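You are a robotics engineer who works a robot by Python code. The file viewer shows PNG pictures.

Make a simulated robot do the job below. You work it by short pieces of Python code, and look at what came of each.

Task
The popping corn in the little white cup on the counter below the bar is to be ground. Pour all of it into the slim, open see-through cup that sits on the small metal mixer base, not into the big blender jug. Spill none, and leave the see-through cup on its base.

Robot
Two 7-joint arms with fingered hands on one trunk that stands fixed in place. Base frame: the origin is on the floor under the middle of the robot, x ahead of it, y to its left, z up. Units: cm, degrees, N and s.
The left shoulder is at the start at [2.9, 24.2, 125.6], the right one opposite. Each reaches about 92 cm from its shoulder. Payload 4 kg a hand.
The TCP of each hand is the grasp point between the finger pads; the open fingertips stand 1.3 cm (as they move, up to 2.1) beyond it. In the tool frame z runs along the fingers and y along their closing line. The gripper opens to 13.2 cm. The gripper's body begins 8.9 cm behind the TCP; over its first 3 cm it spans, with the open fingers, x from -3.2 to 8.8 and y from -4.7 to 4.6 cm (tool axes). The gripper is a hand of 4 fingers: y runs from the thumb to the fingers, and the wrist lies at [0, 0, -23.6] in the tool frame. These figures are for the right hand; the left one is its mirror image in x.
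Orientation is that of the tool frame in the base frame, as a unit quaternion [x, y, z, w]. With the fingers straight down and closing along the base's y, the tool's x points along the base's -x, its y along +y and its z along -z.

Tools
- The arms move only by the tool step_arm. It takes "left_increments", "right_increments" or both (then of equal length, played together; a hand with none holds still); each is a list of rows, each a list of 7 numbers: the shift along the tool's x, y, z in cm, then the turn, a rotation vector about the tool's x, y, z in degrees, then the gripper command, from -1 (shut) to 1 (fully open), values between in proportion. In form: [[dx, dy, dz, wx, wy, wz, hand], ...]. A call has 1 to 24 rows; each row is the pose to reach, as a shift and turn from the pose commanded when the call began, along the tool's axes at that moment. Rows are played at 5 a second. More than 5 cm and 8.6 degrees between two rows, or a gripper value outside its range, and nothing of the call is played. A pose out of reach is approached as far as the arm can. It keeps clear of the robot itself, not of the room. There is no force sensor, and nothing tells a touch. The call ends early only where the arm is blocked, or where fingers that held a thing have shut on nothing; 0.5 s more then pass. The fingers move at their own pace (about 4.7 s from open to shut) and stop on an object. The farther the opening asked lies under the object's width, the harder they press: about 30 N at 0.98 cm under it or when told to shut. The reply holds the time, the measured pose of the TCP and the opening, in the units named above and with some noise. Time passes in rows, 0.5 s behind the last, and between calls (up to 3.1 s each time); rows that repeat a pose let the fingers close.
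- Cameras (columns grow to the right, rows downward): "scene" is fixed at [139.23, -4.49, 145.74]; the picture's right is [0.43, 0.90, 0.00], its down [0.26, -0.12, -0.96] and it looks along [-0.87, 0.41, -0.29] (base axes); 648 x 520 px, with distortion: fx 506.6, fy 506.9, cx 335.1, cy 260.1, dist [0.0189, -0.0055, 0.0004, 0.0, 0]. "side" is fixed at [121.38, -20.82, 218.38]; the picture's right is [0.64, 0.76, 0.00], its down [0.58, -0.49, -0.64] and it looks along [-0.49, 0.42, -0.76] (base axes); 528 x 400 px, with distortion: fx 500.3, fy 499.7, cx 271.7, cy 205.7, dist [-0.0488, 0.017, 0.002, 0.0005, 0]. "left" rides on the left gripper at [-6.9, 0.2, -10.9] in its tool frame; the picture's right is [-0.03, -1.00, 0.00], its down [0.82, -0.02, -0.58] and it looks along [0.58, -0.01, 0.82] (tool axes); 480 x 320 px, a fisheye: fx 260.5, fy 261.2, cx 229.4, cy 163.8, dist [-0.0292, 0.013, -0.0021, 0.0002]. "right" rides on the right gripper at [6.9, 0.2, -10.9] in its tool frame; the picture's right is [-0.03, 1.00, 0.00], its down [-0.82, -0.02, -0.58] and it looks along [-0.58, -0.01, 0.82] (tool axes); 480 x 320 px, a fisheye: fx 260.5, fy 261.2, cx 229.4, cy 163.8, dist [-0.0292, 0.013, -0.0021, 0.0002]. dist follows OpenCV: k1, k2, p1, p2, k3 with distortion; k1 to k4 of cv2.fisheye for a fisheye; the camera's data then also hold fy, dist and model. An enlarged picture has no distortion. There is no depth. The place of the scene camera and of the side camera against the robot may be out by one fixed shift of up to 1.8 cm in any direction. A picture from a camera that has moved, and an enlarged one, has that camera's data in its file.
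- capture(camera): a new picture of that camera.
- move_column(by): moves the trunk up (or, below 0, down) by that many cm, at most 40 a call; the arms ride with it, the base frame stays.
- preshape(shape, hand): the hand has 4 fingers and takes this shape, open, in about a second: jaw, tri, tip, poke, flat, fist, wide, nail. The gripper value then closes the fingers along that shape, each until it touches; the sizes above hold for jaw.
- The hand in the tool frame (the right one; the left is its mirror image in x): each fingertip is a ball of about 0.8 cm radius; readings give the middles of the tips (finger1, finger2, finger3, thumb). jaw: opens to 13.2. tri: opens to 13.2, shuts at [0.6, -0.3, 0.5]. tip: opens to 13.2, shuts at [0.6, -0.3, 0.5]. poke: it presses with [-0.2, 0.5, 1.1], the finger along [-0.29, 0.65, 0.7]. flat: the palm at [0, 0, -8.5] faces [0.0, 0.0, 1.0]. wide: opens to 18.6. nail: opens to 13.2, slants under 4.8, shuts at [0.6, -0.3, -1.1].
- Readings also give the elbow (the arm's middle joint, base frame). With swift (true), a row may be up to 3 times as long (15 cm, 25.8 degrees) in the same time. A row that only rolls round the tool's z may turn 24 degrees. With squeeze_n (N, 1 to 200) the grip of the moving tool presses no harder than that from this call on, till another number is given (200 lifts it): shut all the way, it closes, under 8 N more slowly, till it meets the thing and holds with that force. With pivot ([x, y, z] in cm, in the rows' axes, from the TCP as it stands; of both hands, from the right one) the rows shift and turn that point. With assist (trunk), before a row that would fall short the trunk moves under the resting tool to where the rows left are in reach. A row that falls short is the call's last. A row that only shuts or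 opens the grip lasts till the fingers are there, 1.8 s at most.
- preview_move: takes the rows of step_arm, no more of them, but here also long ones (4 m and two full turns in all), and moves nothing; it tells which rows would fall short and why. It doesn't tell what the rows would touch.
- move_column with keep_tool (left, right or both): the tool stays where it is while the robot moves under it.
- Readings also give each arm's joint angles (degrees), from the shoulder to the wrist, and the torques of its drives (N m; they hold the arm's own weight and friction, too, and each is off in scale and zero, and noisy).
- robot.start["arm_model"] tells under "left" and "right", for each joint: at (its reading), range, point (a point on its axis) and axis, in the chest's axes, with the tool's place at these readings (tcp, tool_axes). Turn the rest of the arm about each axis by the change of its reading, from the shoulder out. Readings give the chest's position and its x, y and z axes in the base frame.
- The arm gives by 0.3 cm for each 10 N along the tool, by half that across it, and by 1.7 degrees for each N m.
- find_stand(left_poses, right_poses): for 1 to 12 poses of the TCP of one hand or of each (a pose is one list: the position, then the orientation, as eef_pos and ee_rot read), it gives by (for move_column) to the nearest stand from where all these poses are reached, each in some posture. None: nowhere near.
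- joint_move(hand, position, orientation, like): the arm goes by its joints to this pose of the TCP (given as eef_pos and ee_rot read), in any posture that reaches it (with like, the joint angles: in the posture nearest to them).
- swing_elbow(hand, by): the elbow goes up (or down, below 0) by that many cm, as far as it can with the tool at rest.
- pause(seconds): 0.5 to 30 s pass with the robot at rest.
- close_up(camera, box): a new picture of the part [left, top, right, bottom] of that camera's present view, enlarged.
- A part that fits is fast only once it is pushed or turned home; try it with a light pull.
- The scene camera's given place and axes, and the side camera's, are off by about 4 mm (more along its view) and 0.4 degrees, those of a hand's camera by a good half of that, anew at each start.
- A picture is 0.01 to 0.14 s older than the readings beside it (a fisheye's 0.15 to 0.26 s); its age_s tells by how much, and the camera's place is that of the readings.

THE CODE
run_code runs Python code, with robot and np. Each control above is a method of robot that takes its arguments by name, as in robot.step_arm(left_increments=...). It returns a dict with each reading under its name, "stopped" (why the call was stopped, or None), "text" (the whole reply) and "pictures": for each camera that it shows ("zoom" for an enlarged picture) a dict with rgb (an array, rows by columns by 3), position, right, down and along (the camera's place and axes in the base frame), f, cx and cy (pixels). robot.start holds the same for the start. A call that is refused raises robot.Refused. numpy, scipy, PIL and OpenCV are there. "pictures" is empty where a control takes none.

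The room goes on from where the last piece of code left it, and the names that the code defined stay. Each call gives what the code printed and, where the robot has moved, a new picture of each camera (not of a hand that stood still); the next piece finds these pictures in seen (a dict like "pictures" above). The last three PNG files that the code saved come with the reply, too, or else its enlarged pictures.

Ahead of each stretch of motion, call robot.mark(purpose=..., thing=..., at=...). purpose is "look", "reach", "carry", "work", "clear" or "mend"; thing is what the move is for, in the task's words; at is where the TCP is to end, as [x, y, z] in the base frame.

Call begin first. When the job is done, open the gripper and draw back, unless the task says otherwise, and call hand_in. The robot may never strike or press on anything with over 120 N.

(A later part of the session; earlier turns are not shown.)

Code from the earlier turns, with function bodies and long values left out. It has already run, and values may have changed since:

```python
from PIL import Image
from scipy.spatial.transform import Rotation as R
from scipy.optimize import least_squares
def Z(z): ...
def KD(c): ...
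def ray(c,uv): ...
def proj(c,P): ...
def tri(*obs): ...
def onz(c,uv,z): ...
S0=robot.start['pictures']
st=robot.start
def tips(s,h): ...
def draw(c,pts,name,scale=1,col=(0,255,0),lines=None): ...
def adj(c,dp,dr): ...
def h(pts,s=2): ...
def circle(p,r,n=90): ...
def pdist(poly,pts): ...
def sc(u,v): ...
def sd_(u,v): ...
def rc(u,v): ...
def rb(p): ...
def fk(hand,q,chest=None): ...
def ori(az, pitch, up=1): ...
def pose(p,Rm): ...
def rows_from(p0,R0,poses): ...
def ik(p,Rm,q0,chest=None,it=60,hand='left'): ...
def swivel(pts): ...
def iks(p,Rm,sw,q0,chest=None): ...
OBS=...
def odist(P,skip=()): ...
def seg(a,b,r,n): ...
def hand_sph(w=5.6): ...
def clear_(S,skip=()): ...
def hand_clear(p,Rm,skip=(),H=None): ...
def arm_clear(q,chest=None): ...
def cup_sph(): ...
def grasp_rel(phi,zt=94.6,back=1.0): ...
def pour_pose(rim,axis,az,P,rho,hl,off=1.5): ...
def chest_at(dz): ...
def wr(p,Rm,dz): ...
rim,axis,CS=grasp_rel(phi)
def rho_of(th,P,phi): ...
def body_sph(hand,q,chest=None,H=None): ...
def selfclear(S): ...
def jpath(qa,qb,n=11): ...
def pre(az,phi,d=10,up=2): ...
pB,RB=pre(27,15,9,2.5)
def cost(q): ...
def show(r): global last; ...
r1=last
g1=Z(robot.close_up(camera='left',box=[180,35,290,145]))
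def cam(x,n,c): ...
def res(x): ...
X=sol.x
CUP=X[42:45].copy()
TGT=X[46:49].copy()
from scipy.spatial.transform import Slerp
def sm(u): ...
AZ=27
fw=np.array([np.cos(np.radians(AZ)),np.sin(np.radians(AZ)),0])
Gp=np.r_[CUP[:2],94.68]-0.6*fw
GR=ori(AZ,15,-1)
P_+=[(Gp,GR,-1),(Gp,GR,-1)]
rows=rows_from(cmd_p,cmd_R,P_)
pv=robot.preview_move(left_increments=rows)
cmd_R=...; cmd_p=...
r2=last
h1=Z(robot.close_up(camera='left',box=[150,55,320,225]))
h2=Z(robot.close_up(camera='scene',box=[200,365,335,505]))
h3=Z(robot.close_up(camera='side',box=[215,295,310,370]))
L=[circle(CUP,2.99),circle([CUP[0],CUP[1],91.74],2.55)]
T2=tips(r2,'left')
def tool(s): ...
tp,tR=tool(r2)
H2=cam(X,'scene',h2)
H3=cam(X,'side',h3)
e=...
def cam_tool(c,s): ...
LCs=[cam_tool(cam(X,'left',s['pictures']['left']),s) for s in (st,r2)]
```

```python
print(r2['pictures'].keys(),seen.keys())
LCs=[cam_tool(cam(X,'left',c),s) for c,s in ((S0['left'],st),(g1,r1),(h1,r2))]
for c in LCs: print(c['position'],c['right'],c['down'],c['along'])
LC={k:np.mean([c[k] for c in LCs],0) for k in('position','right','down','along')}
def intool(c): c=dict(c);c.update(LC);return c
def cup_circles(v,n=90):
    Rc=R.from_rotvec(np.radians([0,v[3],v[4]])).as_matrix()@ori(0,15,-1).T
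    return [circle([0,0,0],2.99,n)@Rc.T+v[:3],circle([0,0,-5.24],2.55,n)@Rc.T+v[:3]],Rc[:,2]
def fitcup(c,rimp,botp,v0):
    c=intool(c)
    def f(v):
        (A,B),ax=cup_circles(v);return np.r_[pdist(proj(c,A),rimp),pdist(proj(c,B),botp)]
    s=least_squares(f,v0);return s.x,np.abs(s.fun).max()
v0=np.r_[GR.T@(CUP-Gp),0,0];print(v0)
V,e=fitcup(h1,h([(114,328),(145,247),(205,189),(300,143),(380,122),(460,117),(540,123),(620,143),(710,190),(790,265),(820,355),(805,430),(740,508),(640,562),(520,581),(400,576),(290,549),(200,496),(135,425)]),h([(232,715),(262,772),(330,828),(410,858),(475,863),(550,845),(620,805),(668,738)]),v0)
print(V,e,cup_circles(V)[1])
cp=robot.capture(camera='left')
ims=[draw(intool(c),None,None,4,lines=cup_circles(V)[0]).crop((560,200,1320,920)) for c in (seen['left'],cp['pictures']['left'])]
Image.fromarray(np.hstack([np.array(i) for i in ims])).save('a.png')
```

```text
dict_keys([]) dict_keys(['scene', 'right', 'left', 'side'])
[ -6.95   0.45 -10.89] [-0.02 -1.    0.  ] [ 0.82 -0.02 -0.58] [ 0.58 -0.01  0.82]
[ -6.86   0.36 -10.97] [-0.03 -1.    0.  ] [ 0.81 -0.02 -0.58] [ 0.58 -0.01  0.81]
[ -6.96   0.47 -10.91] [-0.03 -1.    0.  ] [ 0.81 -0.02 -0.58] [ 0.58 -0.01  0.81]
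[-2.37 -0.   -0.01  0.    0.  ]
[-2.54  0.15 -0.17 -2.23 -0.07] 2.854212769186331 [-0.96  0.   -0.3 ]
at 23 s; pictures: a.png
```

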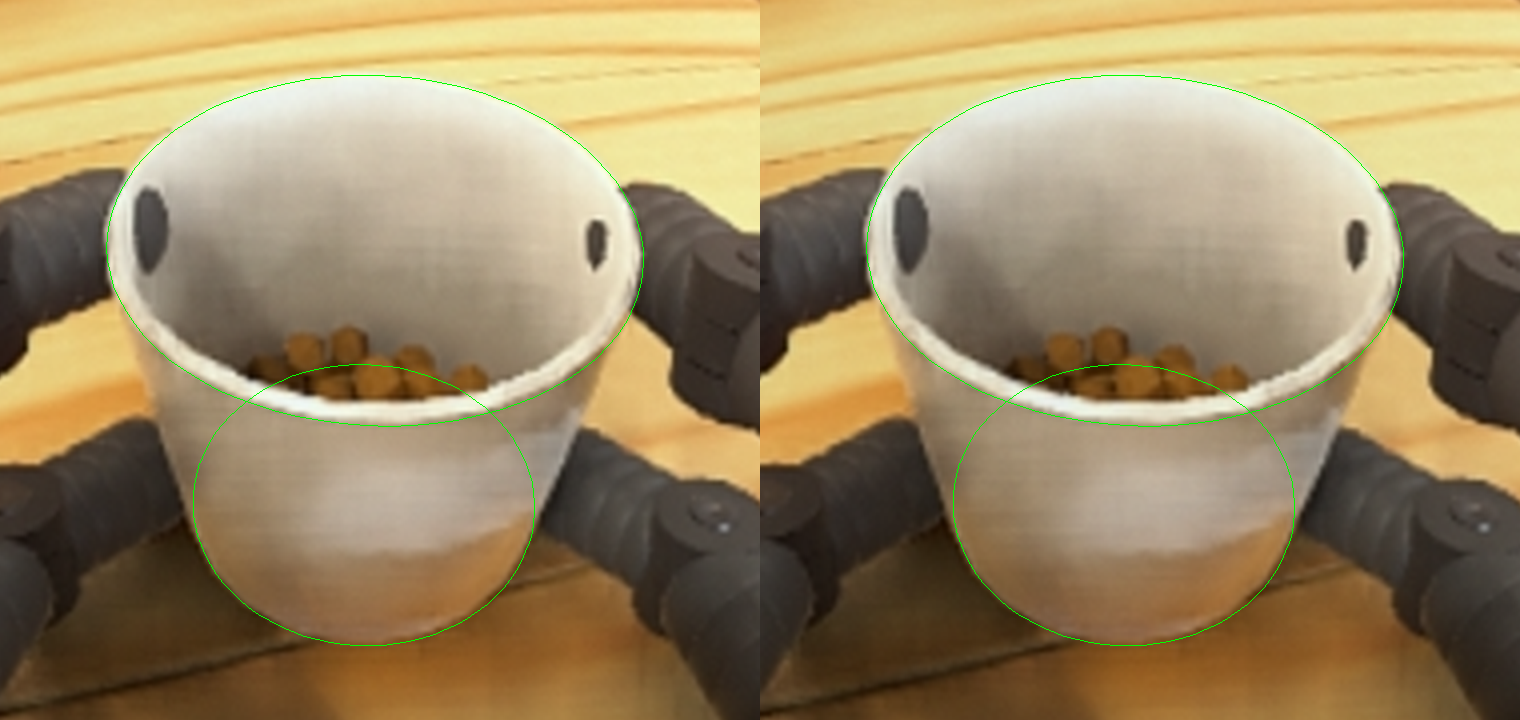

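```python
def hand_sph2():
    S=[]
    for sx in (-1.8,1.8):
        for sy in (-1,1):
            S+=seg((sx,sy*3.25,.7),(sx,sy*4.6,-1.2),.95,4)+seg((sx,sy*4.6,-1.2),(sx,sy*5.5,-4.5),1.25,4)+seg((sx,sy*5.5,-4.5),(sx,sy*3,-9),1.25,5)
            S+=seg((sx*.9,sy*3,-10.3),(sx*.9,sy*2.8,-12.5),1.9,2)
    S+=seg((0,0,-12),(0,0,-19),3.6,4)+seg((-7.5,.3,-11.6),(-7.9,.3,-12.6),1.8,2)+seg((-4,0,-12.5),(-6,0,-12.5),1.2,2)
    return np.array(S)
HS=hand_sph2()
OBS['tgt']=(TGT[0],TGT[1],4.15,105,116.5);OBS['mixer']=(TGT[0],TGT[1],5.7,91,107.2)
for k in ('blender','knob','jug','blhandle','blhandle2'): o=list(OBS[k]);o[0]+=.2;OBS[k]=tuple(o)
OBS['wire']=(87.5,74,8.5,118,126)
def odist(P,skip=()):
    P=np.atleast_2d(P);o={}
    for k,(x,y,r,z0,z1) in OBS.items():
        if k in skip: continue
        a=np.hypot(P[:,0]-x,P[:,1]-y)-r;b=np.maximum(z0-P[:,2],P[:,2]-z1)
        o[k]=np.hypot(np.maximum(a,0),np.maximum(b,0))+np.minimum(np.maximum(a,b),0)
    for k,c,z in (('counter',58.5,91.4),('bar',145.9,118.6)):
        if k in skip: continue
        a=(c-P[:,0]-P[:,1])/2**.5;b=P[:,2]-z
        o[k]=np.hypot(np.maximum(a,0),np.maximum(b,0))+np.minimum(np.maximum(a,b),0)
    return o
def setcup(V):
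    global rim,axis,CS,PHI
    (A,B),axis=cup_circles(V,25);rim=V[:3];CS=np.c_[np.r_[A,B,(A+B)/2],np.full(75,.1)];PHI=np.degrees(np.arcsin(-axis[2]))
setcup(V);print(PHI)
for th,hl in ((55,3.8),(70,3.2),(85,2.6),(100,2.2),(112,2.4)):
    print('tilt',th)
    for P in (42,48,54):
        rho=-rho_of(th,P,PHI); s=f' P{P} rho{rho:5.0f}: '
        for az in (48,54,60,66):
            p,Rm,t_,psi=pour_pose(rim,axis,az,P,rho,hl,1.3)
            s+=f'{az}:{hand_clear(p,Rm,("tgt",))[1]:4.1f}/{hand_clear(p,Rm)[1]:4.1f}/{hand_clear(p,Rm,H=CS)[1]:4.1f}/{wr(p,Rm,18):.1f}  '
        print(s)
robot.mark(purpose='carry',thing='little white cup',at=[71.3,62.0,122.3])
r=robot.move_column(by=18);show(r);print(r['right_eef_pos'])
```

```text
17.233075578378187
tilt 55
 P42 rho  -58: 48: 2.5/ 1.7/ 2.0/61.7  54: 3.0/ 1.7/ 2.0/63.1  60: 3.5/ 1.7/ 2.0/64.7  66: 4.1/ 1.7/ 2.0/66.4  
 P48 rho  -56: 48: 2.5/ 2.1/ 2.0/62.7  54: 2.9/ 2.1/ 2.0/64.0  60: 3.3/ 2.1/ 2.0/65.5  66: 3.9/ 2.1/ 2.0/67.1  
 P54 rho  -54: 48: 2.1/ 2.1/ 2.0/63.8  54: 2.6/ 2.5/ 2.0/65.0  60: 3.0/ 2.5/ 2.0/66.4  66: 3.5/ 2.5/ 2.0/67.9  
tilt 70
 P42 rho  -78: 48: 3.0/ 2.1/ 2.4/62.6  54: 3.6/ 2.1/ 2.4/63.9  60: 4.3/ 2.1/ 2.4/65.3  66: 5.1/ 2.1/ 2.4/66.9  
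 P48 rho  -79: 48: 3.3/ 2.3/ 2.4/64.0  54: 3.8/ 2.3/ 2.4/65.2  60: 4.5/ 2.3/ 2.4/66.5  66: 5.1/ 2.3/ 2.4/68.0  
 P54 rho  -79: 48: 3.4/ 2.5/ 2.4/65.6  54: 4.0/ 2.5/ 2.4/66.7  60: 4.6/ 2.5/ 2.4/67.9  66: 4.9/ 2.5/ 2.4/69.2  
tilt 85
 P42 rho  -99: 48: 3.4/ 1.8/ 2.5/63.1  54: 3.7/ 1.8/ 2.5/64.2  60: 3.8/ 1.8/ 2.5/65.5  66: 3.8/ 1.8/ 2.5/66.9  
 P48 rho -102: 48: 4.2/ 2.1/ 2.5/64.7  54: 4.6/ 2.1/ 2.5/65.7  60: 4.7/ 2.1/ 2.5/66.9  66: 4.7/ 2.1/ 2.5/68.2  
 P54 rho -106: 48: 4.8/ 2.3/ 2.5/66.6  54: 5.3/ 2.3/ 2.5/67.5  60: 5.1/ 2.3/ 2.5/68.5  66: 5.0/ 2.3/ 2.5/69.6  
tilt 100
 P42 rho -122: 48: 1.7/ 1.7/ 2.1/63.1  54: 1.7/ 1.7/ 2.1/64.0  60: 1.6/ 1.6/ 2.1/65.2  66: 1.7/ 1.7/ 2.1/66.5  
 P48 rho -128: 48: 2.4/ 2.2/ 2.1/64.8  54: 2.5/ 2.2/ 2.1/65.6  60: 2.5/ 2.2/ 2.1/66.6  66: 2.6/ 2.2/ 2.1/67.7  
 P54 rho -137: 48: 3.2/ 2.6/ 2.1/66.8  54: 3.4/ 2.6/ 2.1/67.5  60: 3.3/ 2.6/ 2.1/68.3  66: 3.5/ 2.6/ 2.1/69.2  
tilt 112
 P42 rho -144: 48: 0.6/ 0.6/ 2.3/62.7  54: 0.3/ 0.3/ 2.3/63.6  60: 0.4/ 0.4/ 2.3/64.5  66: 0.8/ 0.8/ 2.3/65.7  
 P48 rho -159: 48: 1.2/ 1.2/ 2.3/64.4  54: 1.2/ 1.2/ 2.3/65.1  60: 1.5/ 1.5/ 2.3/65.8  66: 2.1/ 2.1/ 2.3/66.8  
 P54 rho -180: 48: 2.5/ 2.5/ 2.3/66.3  54: 2.8/ 2.8/ 2.3/66.7  60: 3.4/ 3.4/ 2.3/67.2  66: 4.1/ 4.0/ 2.3/67.9  
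{'stopped': None, 'time': 26.1, 'left_eef_pos': [80.82, 17.21, 112.4], 'left_ee_rot': [-0.186, 0.772, 0.142, 0.591], 'left_width': 4.94, 'left_shape': 'jaw', 'left_fingertips': [[-1.87, 3.24, 0.52], [1.79, 3.09, 0.49], [1.82, -3.05, 0.48], [-1.7, -3.38, 0.51]], 'left_joint angles': [78.7, 1.5, -123.6, 42.5, -160.0, 62.2, 27.5], 'left_joint torques': [21.4, -0.41, 5.23, -2.43, -0.56, 0.46, 0.03], 'left_elbow': [36.35, 22.58, 134.96], 'trunk travel left (down, up)': [-66.2, 9.4], 'chest position': [0.26, 0.09, 143.33], 'chest axes': [[1.0, 0.0, -0.0034], [0.0, 1.0, -0.0003], [0.0034, 0.0003, 1.0]]}

[47.05, 3.23, 161.14]
at 27 s; pictures: scene, right, left, side
```

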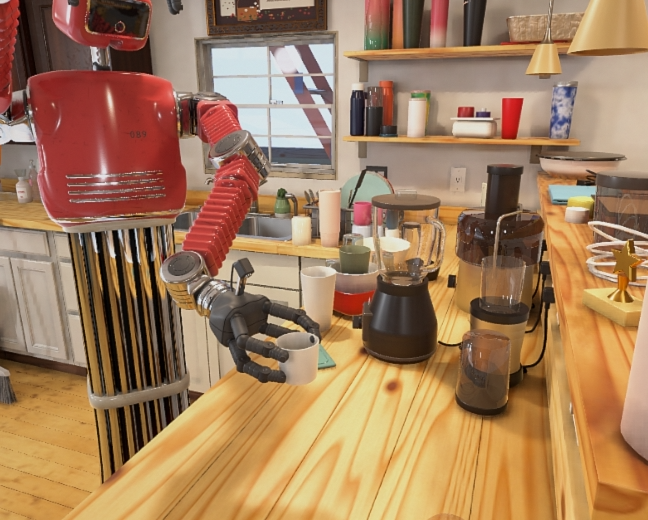

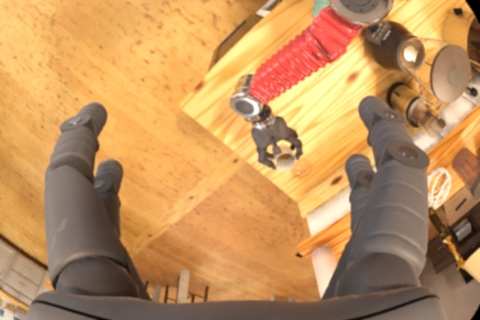

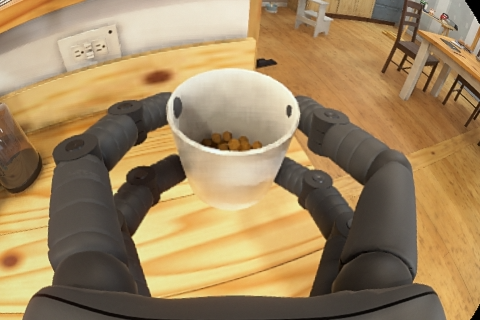

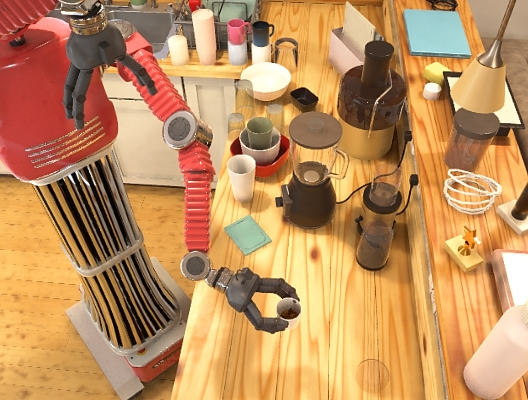

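```python
from scipy.interpolate import PchipInterpolator as PI
r3=last
def chest_of(s): return (np.array(s['chest position']),np.array(s['chest axes']).T)
CHs=chest_of(r3)
SCH=np.array([[35,38,58,5.6,1.5],[55,44,56,3.7,1.5],[70,46,54,2.9,1.5],[85,48,50,2.4,1.5],[100,52,47,2.2,1.4],[108,52.5,47,2.5,1.4]])
def pour_at(th):
    P,az,hl,off=PI(SCH[:,0],SCH[:,1:])(th);rho=-rho_of(th,P,PHI)
    p,Rm,t_,psi=pour_pose(rim,axis,az,P,rho,hl,off);return p,Rm,rho,psi
cp_,cR_=tool(r3)
def carry(pa,Ra,pb,Rb,n):
    sl=Slerp([0,1],R.from_matrix([Ra,Rb]));out=[]
    for u in np.linspace(0,1,n+1)[1:]:
        s_=sm(u);p=pa+(pb-pa)*s_;p[2]=pa[2]+(pb[2]-pa[2])*(1-(1-s_)**2)+2.5*np.sin(np.pi*s_);p[0]+=1.0*np.sin(np.pi*s_)
        out.append((p,sl(s_).as_matrix(),-1))
    return out
p35,R35,_,_=pour_at(35)
C_=carry(cp_,cR_,p35,R35,20)
q=np.array(r3['left_joint angles'])
for p,Rm,g in C_:
    q,e=ik(p,Rm,q,CHs);print(p,round(np.degrees(np.arccos((Rm@axis)[2]))),q.round(0),hand_clear(p,Rm),hand_clear(p,Rm,H=CS),arm_clear(q,CHs))
PP=[]
for th in (45,55,62,70,78,85,92,100,104,108):
    p,Rm,rho,psi=pour_at(th);q,e=ik(p,Rm,q,CHs);PP.append((p,Rm,-1))
    print(th,round(rho),round(psi),p,q.round(0),hand_clear(p,Rm),hand_clear(p,Rm,('tgt',)),hand_clear(p,Rm,H=CS),arm_clear(q,CHs))
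print(robot.preview_move(left_increments=rows_from(cp_,cR_,C_[1::2]+PP))['text'])
```

```text
[ 80.77  17.53 112.6 ] 2 [  79.    2. -124.   42. -160.   62.   28.] ('counter', 18.3) ('counter', 18.3) ('counter', 20.3)
[ 80.62  18.43 113.15] 2 [  80.    3. -123.   45. -160.   63.   28.] ('counter', 18.8) ('counter', 18.8) ('counter', 20.9)
[ 80.38  19.86 114.02] 2 [  81.    6. -123.   48. -159.   65.   29.] ('counter', 19.6) ('counter', 19.7) ('blender', 20.5)
[ 80.07  21.75 115.11] 4 [  83.    8. -122.   52. -158.   66.   30.] ('counter', 20.6) ('counter', 20.7) ('blender', 19.4)
[ 79.68  24.03 116.37] 5 [  85.   12. -121.   56. -157.   68.   30.] ('counter', 21.8) ('counter', 21.9) ('blender', 18.4)
[ 79.22  26.63 117.7 ] 7 [  87.   15. -120.   59. -155.   69.   31.] ('counter', 23.0) ('counter', 23.1) ('blender', 17.4)
[ 78.69  29.5  119.02] 10 [  88.   19. -119.   62. -154.   70.   32.] ('cover', 22.1) ('cover', 22.8) ('blender', 16.7)
[ 78.08  32.57 120.25] 12 [  90.   23. -118.   65. -152.   71.   32.] ('cover', 20.3) ('cover', 20.7) ('blender', 15.9)
[ 77.4   35.77 121.32] 15 [  91.   26. -117.   66. -150.   71.   33.] ('cover', 18.5) ('cover', 18.7) ('blender', 14.9)
[ 76.66  39.03 122.16] 18 [  92.   30. -116.   67. -148.   71.   33.] ('cover', 16.9) ('cover', 16.9) ('blender', 13.9)
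[ 75.86  42.29 122.77] 20 [  93.   33. -115.   68. -146.   71.   33.] ('blhandle', 14.2) ('cover', 15.4) ('blender', 12.8)
[ 75.02  45.48 123.12] 23 [  94.   36. -114.   68. -144.   71.   33.] ('blhandle', 11.4) ('cover', 14.2) ('blender', 11.8)
[ 74.18  48.55 123.25] 25 [  94.   38. -113.   67. -143.   70.   33.] ('blhandle', 8.8) ('blhandle', 12.0) ('blender', 10.7)
[ 73.35  51.42 123.2 ] 28 [  94.   41. -112.   66. -141.   69.   33.] ('blhandle', 6.5) ('tgt', 9.9) ('blender', 9.7)
[ 72.58  54.03 123.03] 30 [  94.   43. -111.   65. -139.   68.   32.] ('blhandle', 4.6) ('tgt', 7.5) ('blender', 8.8)
[ 71.89  56.31 122.78] 32 [  94.   44. -111.   63. -137.   67.   32.] ('blhandle', 3.2) ('tgt', 5.6) ('blender', 8.1)
[ 71.31  58.19 122.52] 33 [  94.   45. -110.   61. -136.   66.   31.] ('blhandle', 2.6) ('tgt', 3.8) ('blender', 7.4)
[ 70.87  59.62 122.3 ] 34 [  93.   46. -110.   60. -134.   65.   31.] ('blhandle', 2.4) ('tgt', 2.5) ('blender', 7.0)
[ 70.59  60.53 122.14] 35 [  93.   46. -109.   59. -134.   65.   30.] ('tgt', 2.1) ('tgt', 1.8) ('blender', 6.8)
[ 70.5   60.84 122.09] 35 [  93.   46. -109.   58. -133.   65.   30.] ('tgt', 1.9) ('tgt', 1.6) ('blender', 6.8)
45 -44 128 [ 71.1   61.28 121.75] [  92.   45. -106.   53. -129.   63.   35.] ('tgt', 1.8) ('blhandle', 2.7) ('tgt', 1.7) ('blender', 7.1)
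55 -58 136 [ 71.58  61.91 121.65] [  90.   44. -103.   48. -126.   62.   42.] ('tgt', 1.9) ('blhandle', 3.1) ('tgt', 2.1) ('knob', 7.3)
62 -67 142 [ 71.82  62.44 121.71] [  90.   44. -101.   46. -125.   61.   48.] ('tgt', 2.1) ('blhandle', 3.5) ('tgt', 2.2) ('knob', 7.2)
70 -79 148 [ 71.94  63.09 121.86] [  89.   44.  -98.   44. -124.   60.   56.] ('tgt', 1.9) ('blhandle', 3.9) ('tgt', 2.1) ('knob', 7.2)
78 -91 154 [ 71.89  63.71 122.03] [  89.   44.  -96.   43. -123.   59.   63.] ('tgt', 1.8) ('blhandle', 4.2) ('tgt', 2.2) ('knob', 7.1)
85 -102 160 [ 71.76  64.3  122.21] [  88.   45.  -94.   42. -122.   59.   70.] ('tgt', 1.9) ('blhandle', 4.5) ('tgt', 2.3) ('knob', 7.2)
92 -115 168 [ 71.51  65.01 122.42] [  88.   45.  -91.   39. -119.   59.   77.] ('tgt', 2.1) ('blender', 3.9) ('tgt', 2.2) ('knob', 7.5)
100 -134 -177 [ 71.04  66.01 122.67] [  88.   45.  -88.   35. -117.   59.   89.] ('tgt', 2.5) ('blender', 3.0) ('tgt', 2.1) ('knob', 7.9)
104 -145 -168 [ 70.71  66.55 122.89] [  87.   45.  -87.   35. -117.   60.   99.] ('blender', 2.6) ('blender', 2.6) ('tgt', 2.2) ('knob', 8.1)
108 -159 -154 [ 70.19  67.18 123.2 ] [  87.   46.  -86.   36. -118.   60.  113.] ('blender', 2.4) ('blender', 2.4) ('tgt', 2.4) ('knob', 8.4)
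every row is in reach
left fingertips at the last pose, as now bent (base frame): [[70.5, 64.2, 121.4], [73.2, 65.4, 123.5], [70.2, 70.5, 124.8], [67.2, 69.7, 122.8]]
at 29 s; pictures: scene, side
```

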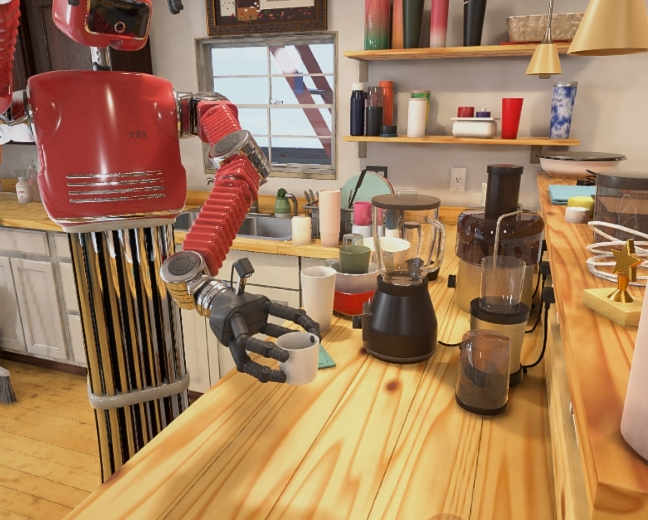

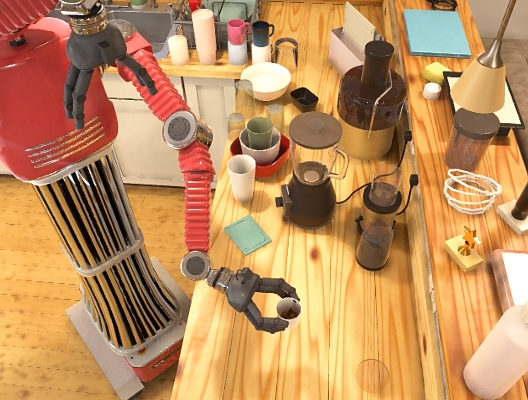

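```python
def pv_end(rows,s):
    pv=robot.preview_move(left_increments=rows);return np.array(pv['left fingertips at the last pose, as now bent (base frame)']),pv['text'].split('\n')[0]
FT=np.array(r3['left_fingertips'])
cands=[(Gp+[0,0,18],GR),(cp_,cR_),(cp_,GR)]
errs=[]
for a,b in cands:
    T,t=pv_end(rows_from(a,b,C_),r3);errs.append((T-(FT@R35.T+p35)).mean(0));print(t,errs[-1])
k=int(np.argmin([np.linalg.norm(e) for e in errs]));cmd_p,cmd_R=cands[k];cmd_p=cmd_p+errs[k]
rows=rows_from(cmd_p,cmd_R,carry(cmd_p,cmd_R,p35,R35,20))
robot.mark(purpose='carry',thing='little white cup',at=[float(v) for v in p35])
r=robot.step_arm(left_increments=rows);show(r);r4=r;cmd_p,cmd_R=p35.copy(),R35.copy();print(pose(p35,R35))
```

```text
every row is in reach [-0.    0.01 -0.01]
every row is in reach [-0.08  0.03  0.34]
every row is in reach [-0.1   0.03  0.29]
{'stopped': None, 'time': 33.4, 'left_eef_pos': [70.61, 60.97, 122.03], 'left_ee_rot': [0.636, -0.635, -0.098, -0.428], 'left_width': 4.94, 'left_shape': 'jaw', 'left_fingertips': [[-1.87, 3.24, 0.52], [1.79, 3.09, 0.49], [1.82, -3.05, 0.48], [-1.7, -3.38, 0.51]], 'left_joint angles': [91.6, 46.5, -106.9, 58.1, -134.6, 65.1, 29.3], 'left_joint torques': [18.36, -0.72, 8.57, -1.64, -0.63, 0.06, 0.0], 'left_elbow': [28.26, 48.03, 143.68], "left joints allow a turn about the tool's z of": [210.0, -150.0], 'trunk travel left (down, up)': [-66.2, 9.4], 'chest position': [0.1, -0.08, 143.66], 'chest axes': [[1.0, 0.0, -0.0032], [0.0, 1.0, -0.0001], [0.0032, 0.0001, 1.0]]}

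[70.4963790302273, 60.844236343468886, 122.08634145598755, 0.6367449856588582, -0.6343394681880749, -0.097803525478834, -0.4273215800086416]
at 33 s; pictures: scene, left, side
```

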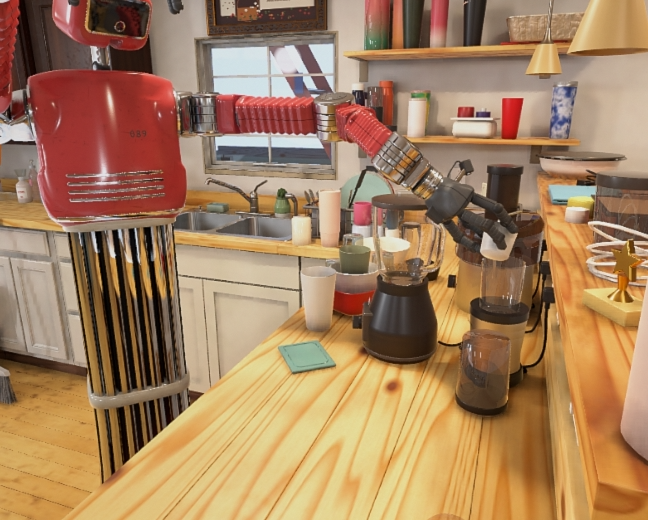

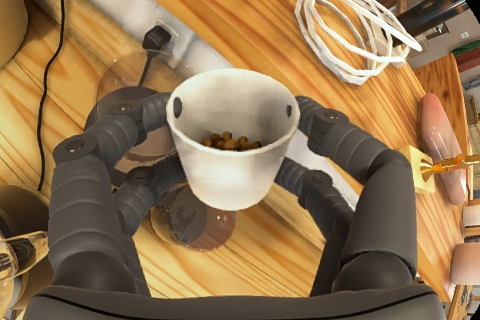

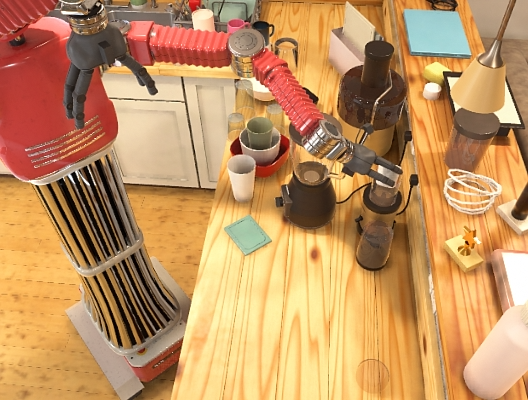

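```python
def look3(s,lb=[50,20,320,230],sb=[410,150,570,320],db=[305,115,425,225],lines=True,sc_=1.6):
    p,Rm=tool(s);L=[c@Rm.T+p for c in cup_circles(V)[0]]+[circle(TGT,4.14),circle([TGT[0],TGT[1],107.1],5.69)]
    out=[]
    for n,b,f in (('left',lb,'a'),('scene',sb,'b'),('side',db,'c')):
        c=Z(robot.close_up(camera=n,box=b));out.append(c)
        draw(cam(X,n,c),None,f+'.png',sc_*(1.25 if n!='scene' else 1),lines=L if lines else None)
    return out
k1,k2,k3=look3(r4)
```

```text
at 33 s; pictures: a.png, b.png, c.png
```

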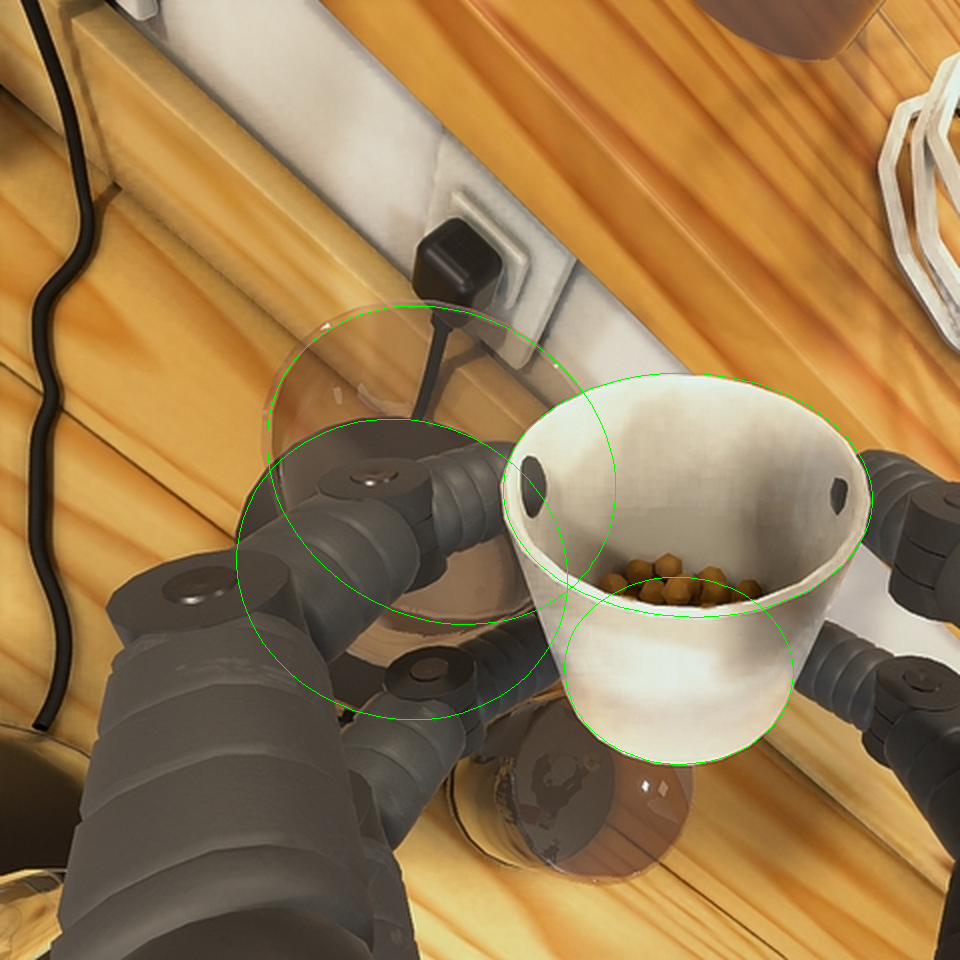

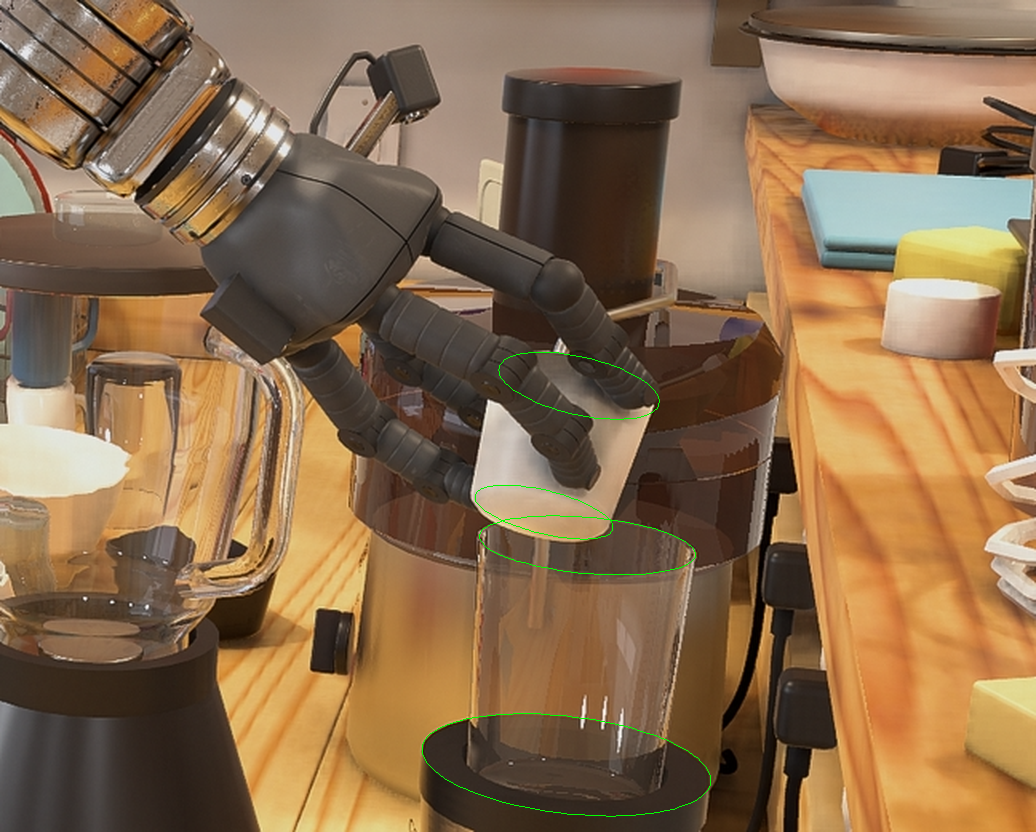

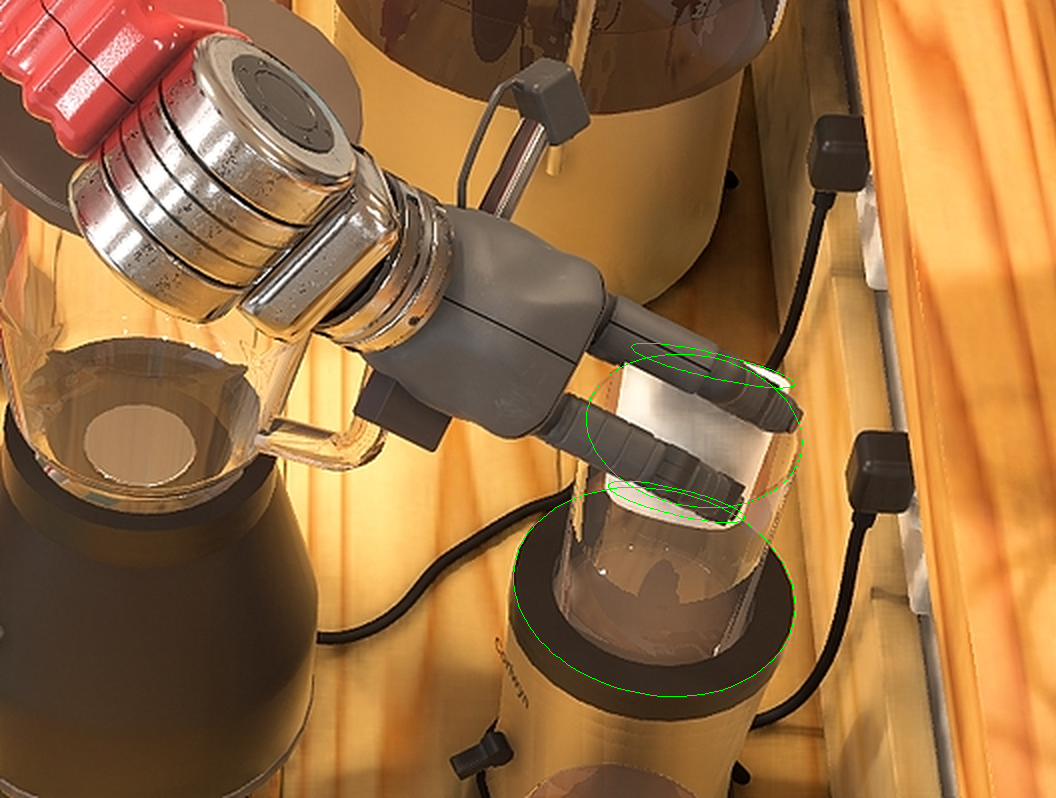

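```python
SCH=np.array([[35,38,58,5.6,1.5],[55,44,56,3.5,1.7],[70,46,54,2.6,1.8],[85,48,50,2.1,1.8],[100,51.5,46,2.0,1.7],[108,52,46,2.5,1.6]])
def pour(ths):
    global cmd_p,cmd_R
    PP=[pour_at(t)[:2]+(-1,) for t in ths]
    print(min((hand_clear(p,Rm) for p,Rm,g in PP),key=lambda a:a[1]),min((hand_clear(p,Rm,H=CS) for p,Rm,g in PP),key=lambda a:a[1]))
    rows=rows_from(cmd_p,cmd_R,PP);T,t=pv_end(rows,last);e=(T-(FT@PP[-1][1].T+PP[-1][0])).mean(0);print(t,e)
    assert t.startswith('every') and np.linalg.norm(e)<.3
    robot.mark(purpose='work',thing='popping corn',at=[float(v) for v in PP[-1][0]])
    r=robot.step_arm(left_increments=rows);show(r);cmd_p,cmd_R=PP[-1][:2];print(pose(cmd_p,cmd_R));return r
ths=PI([0,2,8,14,20],[35,39,57,68,74])(np.arange(1,21))
r5=pour(ths)
k1,k2,k3=look3(r5,lb=[70,0,330,220],lines=False)
```

```text
('tgt', 1.6) ('tgt', 1.6)
every row is in reach [0.02 0.   0.02]
{'stopped': None, 'time': 37.9, 'left_eef_pos': [72.14, 63.17, 121.6], 'left_ee_rot': [0.867, -0.335, 0.1, -0.355], 'left_width': 4.94, 'left_shape': 'jaw', 'left_fingertips': [[-1.87, 3.24, 0.52], [1.79, 3.09, 0.49], [1.82, -3.05, 0.48], [-1.7, -3.38, 0.51]], 'left_joint angles': [87.1, 43.1, -93.9, 41.3, -125.1, 60.1, 58.3], 'left_joint torques': [19.19, 1.38, 6.39, 0.1, -0.47, -0.15, -0.03], 'left_elbow': [29.81, 46.14, 141.85], "left joints allow a turn about the tool's z of": [230.0, -120.0], 'trunk travel left (down, up)': [-66.2, 9.4], 'chest position': [0.09, -0.09, 143.66], 'chest axes': [[1.0, 0.0, -0.0032], [0.0, 1.0, -0.0001], [0.0032, 0.0001, 1.0]]}

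[72.20221678506117, 63.263797835120236, 121.62926123648673, 0.8666232378137935, -0.3341866477792271, 0.10080910624076592, -0.35654028135143145]
at 38 s; pictures: scene, left, side, a.png, b.png, c.png
```

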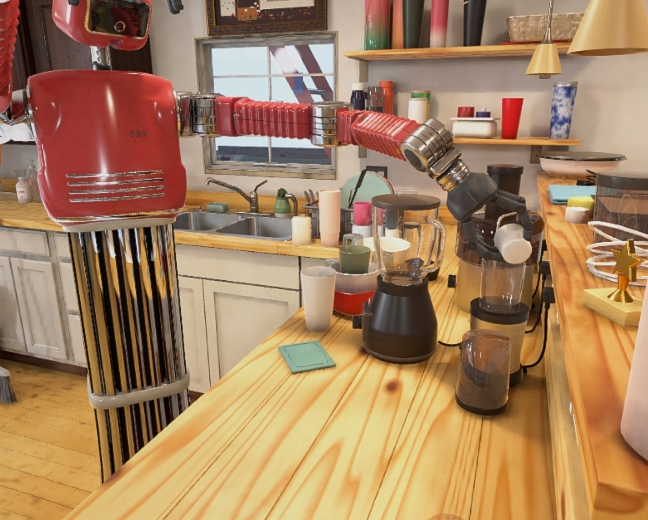

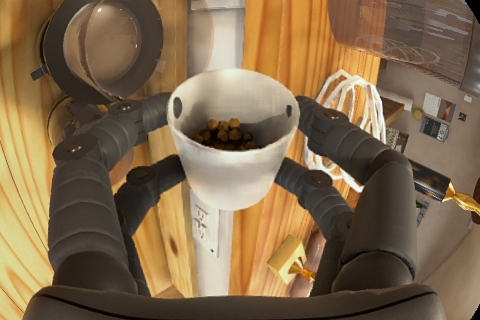

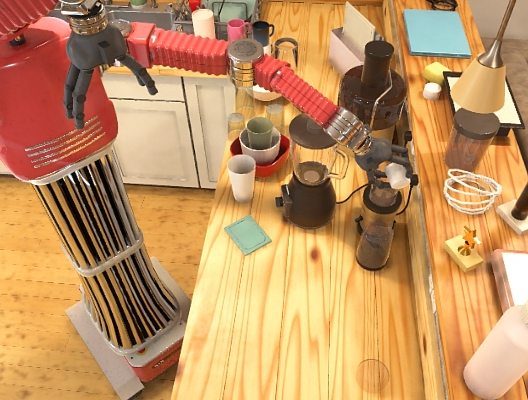

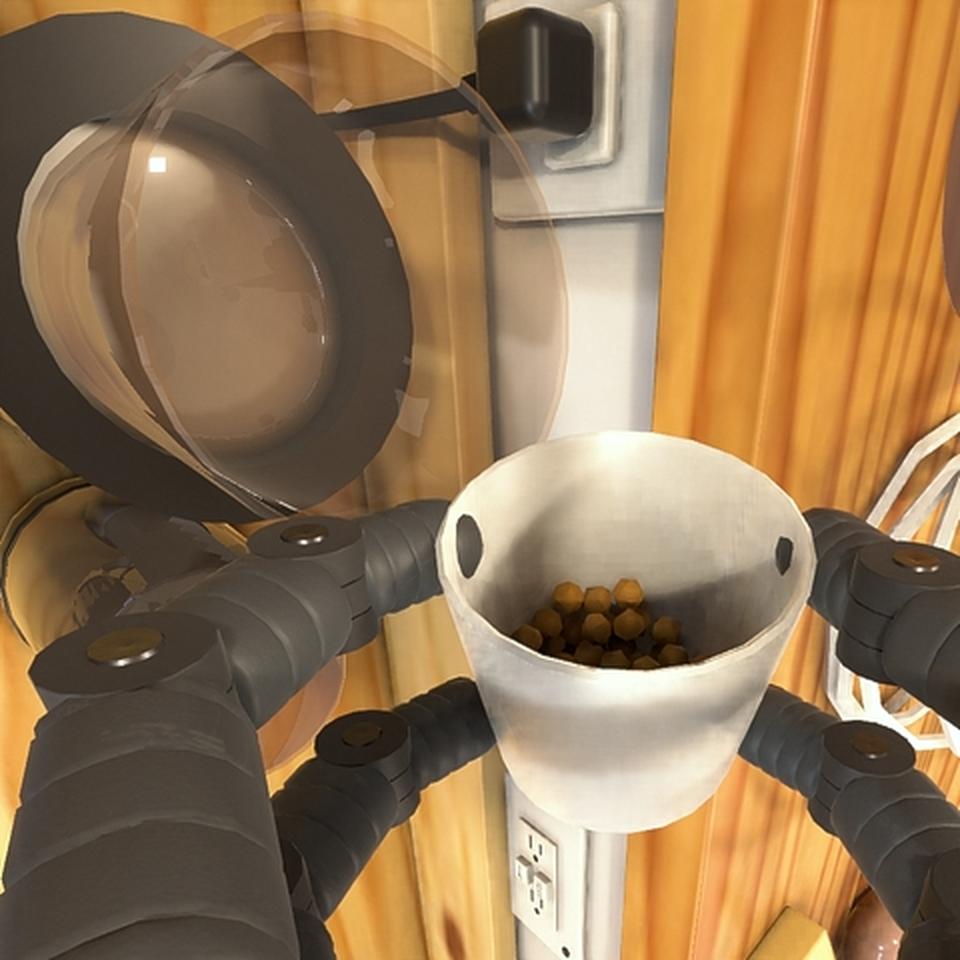

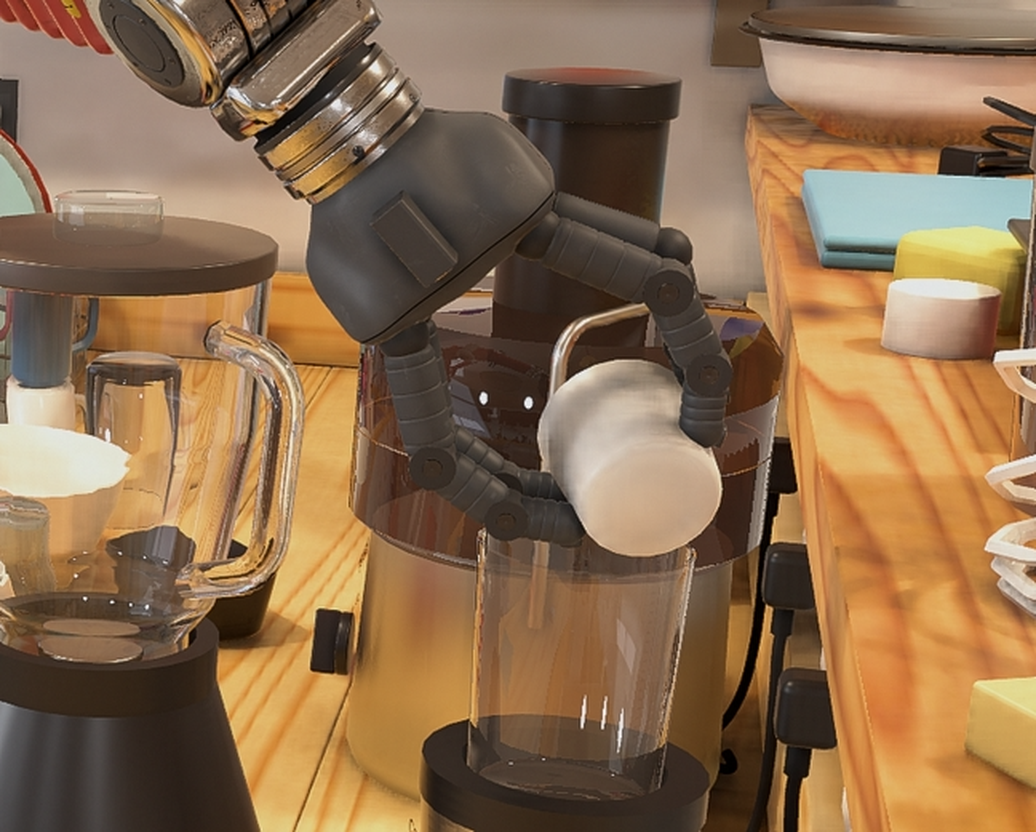

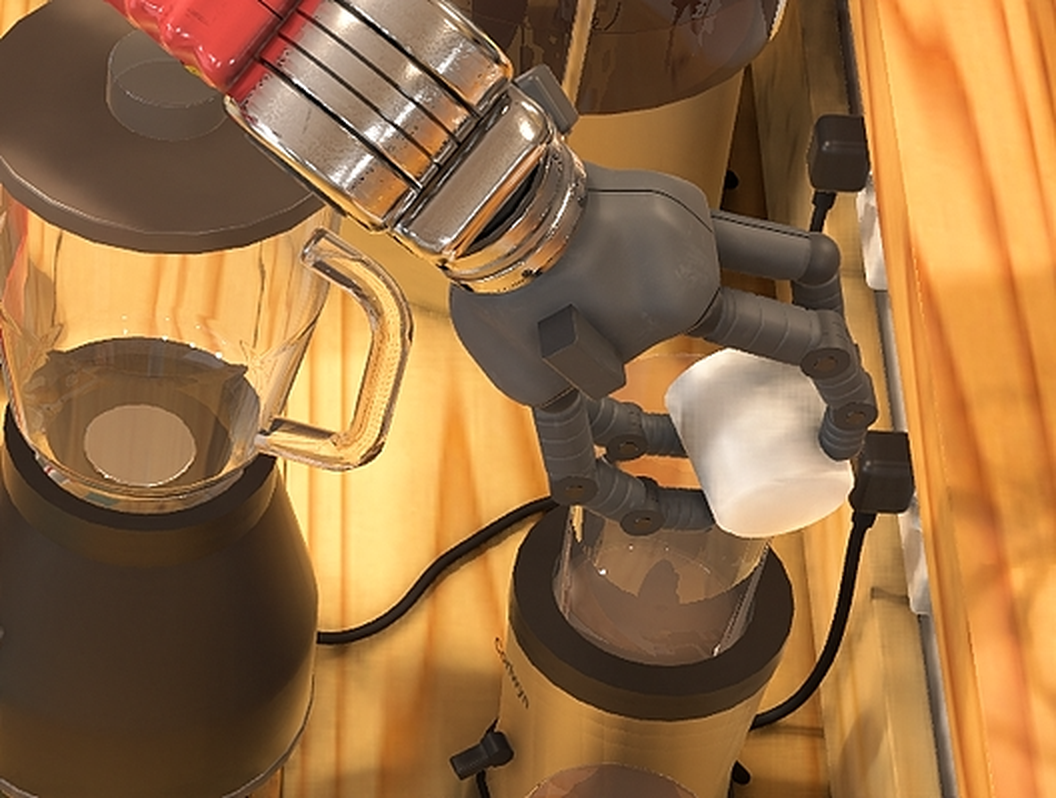

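```python
HND=np.array(seg((56,56,123.55),(58.5,56.85,123.1),1,5)+seg((58.5,56.85,123.1),(59.8,56.95,121.6),1,4)+seg((59.8,56.95,121.6),(59.6,57,114.2),1,8))
OBS['blender']=(48.75,55.1,7.35,118,126.6)
SH=fk('left',last['left_joint angles'],chest_of(last))[2][1];print(SH)
def clr(p,Rm):
    S=np.r_[HS,CS];P=S[:,:3]@Rm.T+p
    o=odist(P,('blhandle','blhandle2','tall','bowls','juicer','bottle','trophy','counter','blbase','cover','jar'))
    o={k:float((v-S[:,3]).min()) for k,v in o.items()}
    o['handle']=float((np.linalg.norm(P[:,None]-HND[None,:,:3],axis=2)-S[:,None,3]-HND[None,:,3]).min());return o
THS=np.array([74,82,90,98,105,112,118,124,130.])
def P_of(th,rho):
    a=np.sin(np.radians(PHI));b=np.cos(np.radians(PHI))*np.cos(np.radians(rho));c=np.cos(np.radians(th))
    return np.degrees(np.arcsin(np.clip(c/np.hypot(a,b),-1,1))-np.arctan2(b,a))
P74,az74,hl74,off74=PI(SCH[:,0],SCH[:,1:])(74);rho74=-rho_of(74,P74,PHI)
OFFS=np.array([1.8,1.7,1.5,1.3,1.2,1.1,1.1,1.1,1.1])
def unpack(x): return np.r_[[[P74,az74,rho74,hl74]],x.reshape(-1,4)]
def rs(x):
    K=unpack(x);r=[]
    for (P,az,rho,hl),th,off in zip(K[1:],THS[1:],OFFS[1:]):
        p,Rm,t_,psi=pour_pose(rim,axis,az,P,rho,hl,off);o=clr(p,Rm)
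        r+=[(t_-th)*2,max(0,2.0-min(o['handle'],o['blender']))*8,max(0,1.6-o['tgt'])*8,max(0,np.linalg.norm(p-23.6*Rm[:,2]-SH)-67.0)*8,(hl-1.5)*1.,max(0,-180-rho)]
    D=np.diff(K,axis=0)/np.diff(THS)[:,None]*7
    return np.r_[r,(np.diff(D,axis=0)*[.12,.15,.08,1]).ravel(),(D*[.02,.04,.02,.2]).ravel()]
xi=np.array([[47,52,-98,2.2],[48,50,-112,2],[48,52,-125,2.5],[47,58,-138,3],[45,64,-152,3],[42,70,-165,3],[37,74,-172,3],[32,76,-175,3]],float)
s=least_squares(rs,xi.ravel(),diff_step=1e-3,max_nfev=60);K=unpack(s.x)
CHs=chest_of(last);q=np.array(last['left_joint angles'])
for (P,az,rho,hl),th,off in zip(K,THS,OFFS):
    p,Rm,t_,psi=pour_pose(rim,axis,az,P,rho,hl,off);o=clr(p,Rm);q,e=ik(p,Rm,q,CHs)
    print(round(t_),np.array([P,az,rho,hl]),round(psi),{k:round(o[k],1) for k in('handle','blender','tgt','bar')},round(np.linalg.norm(p-23.6*Rm[:,2]-SH),1),q.round(0),arm_clear(q,CHs))
```

```text
[  2.01  24.14 143.8 ]
74 [ 46.5   53.12 -84.7    2.43] 152 {'handle': 4.3, 'blender': 5.9, 'tgt': 1.6, 'bar': 4.1} 66.0 [  87.   42.  -94.   40. -125.   59.   58.] ('knob', 7.0)
82 [ 49.39  51.66 -97.87   2.16] 159 {'handle': 4.8, 'blender': 5.2, 'tgt': 1.6, 'bar': 3.6} 66.8 [  87.   41.  -91.   35. -122.   59.   63.] ('knob', 7.4)
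90 [  50.36   51.1  -111.92    1.88] 169 {'handle': 5.0, 'blender': 4.1, 'tgt': 1.6, 'bar': 3.2} 67.0 [  86.   42.  -89.   33. -121.   59.   74.] ('knob', 7.4)
98 [  50.3    52.43 -126.92    1.76] -178 {'handle': 3.6, 'blender': 2.8, 'tgt': 1.7, 'bar': 3.0} 67.0 [  86.   42.  -87.   33. -122.   60.   89.] ('knob', 7.4)
105 [  49.84   55.91 -142.06    1.92] -161 {'handle': 2.3, 'blender': 2.2, 'tgt': 1.8, 'bar': 3.1} 67.0 [  86.   42.  -87.   33. -124.   62.  107.] ('knob', 7.5)
112 [  48.74   62.43 -161.25    2.15] -137 {'handle': 2.0, 'blender': 3.0, 'tgt': 2.1, 'bar': 3.6} 67.0 [  86.   42.  -86.   33. -128.   65.  133.] ('knob', 7.7)
118 [  44.26   67.12 -171.18    1.95] -122 {'handle': 2.2, 'blender': 4.3, 'tgt': 1.9, 'bar': 4.0} 66.3 [  85.   43.  -88.   38. -135.   68.  154.] ('knob', 6.8)
124 [  38.69   71.24 -176.68    1.76] -112 {'handle': 2.5, 'blender': 4.9, 'tgt': 1.7, 'bar': 4.6} 65.7 [  84.   43.  -90.   42. -141.   71.  169.] ('knob', 5.9)
130 [  32.77   75.09 -180.02    1.68] -105 {'handle': 2.7, 'blender': 4.4, 'tgt': 1.6, 'bar': 5.2} 65.6 [  74.   40.  -67.   42. -164.   77.  172.] ('blender', 4.2)
at 38 s; pictures: none, as the robot has not moved
```

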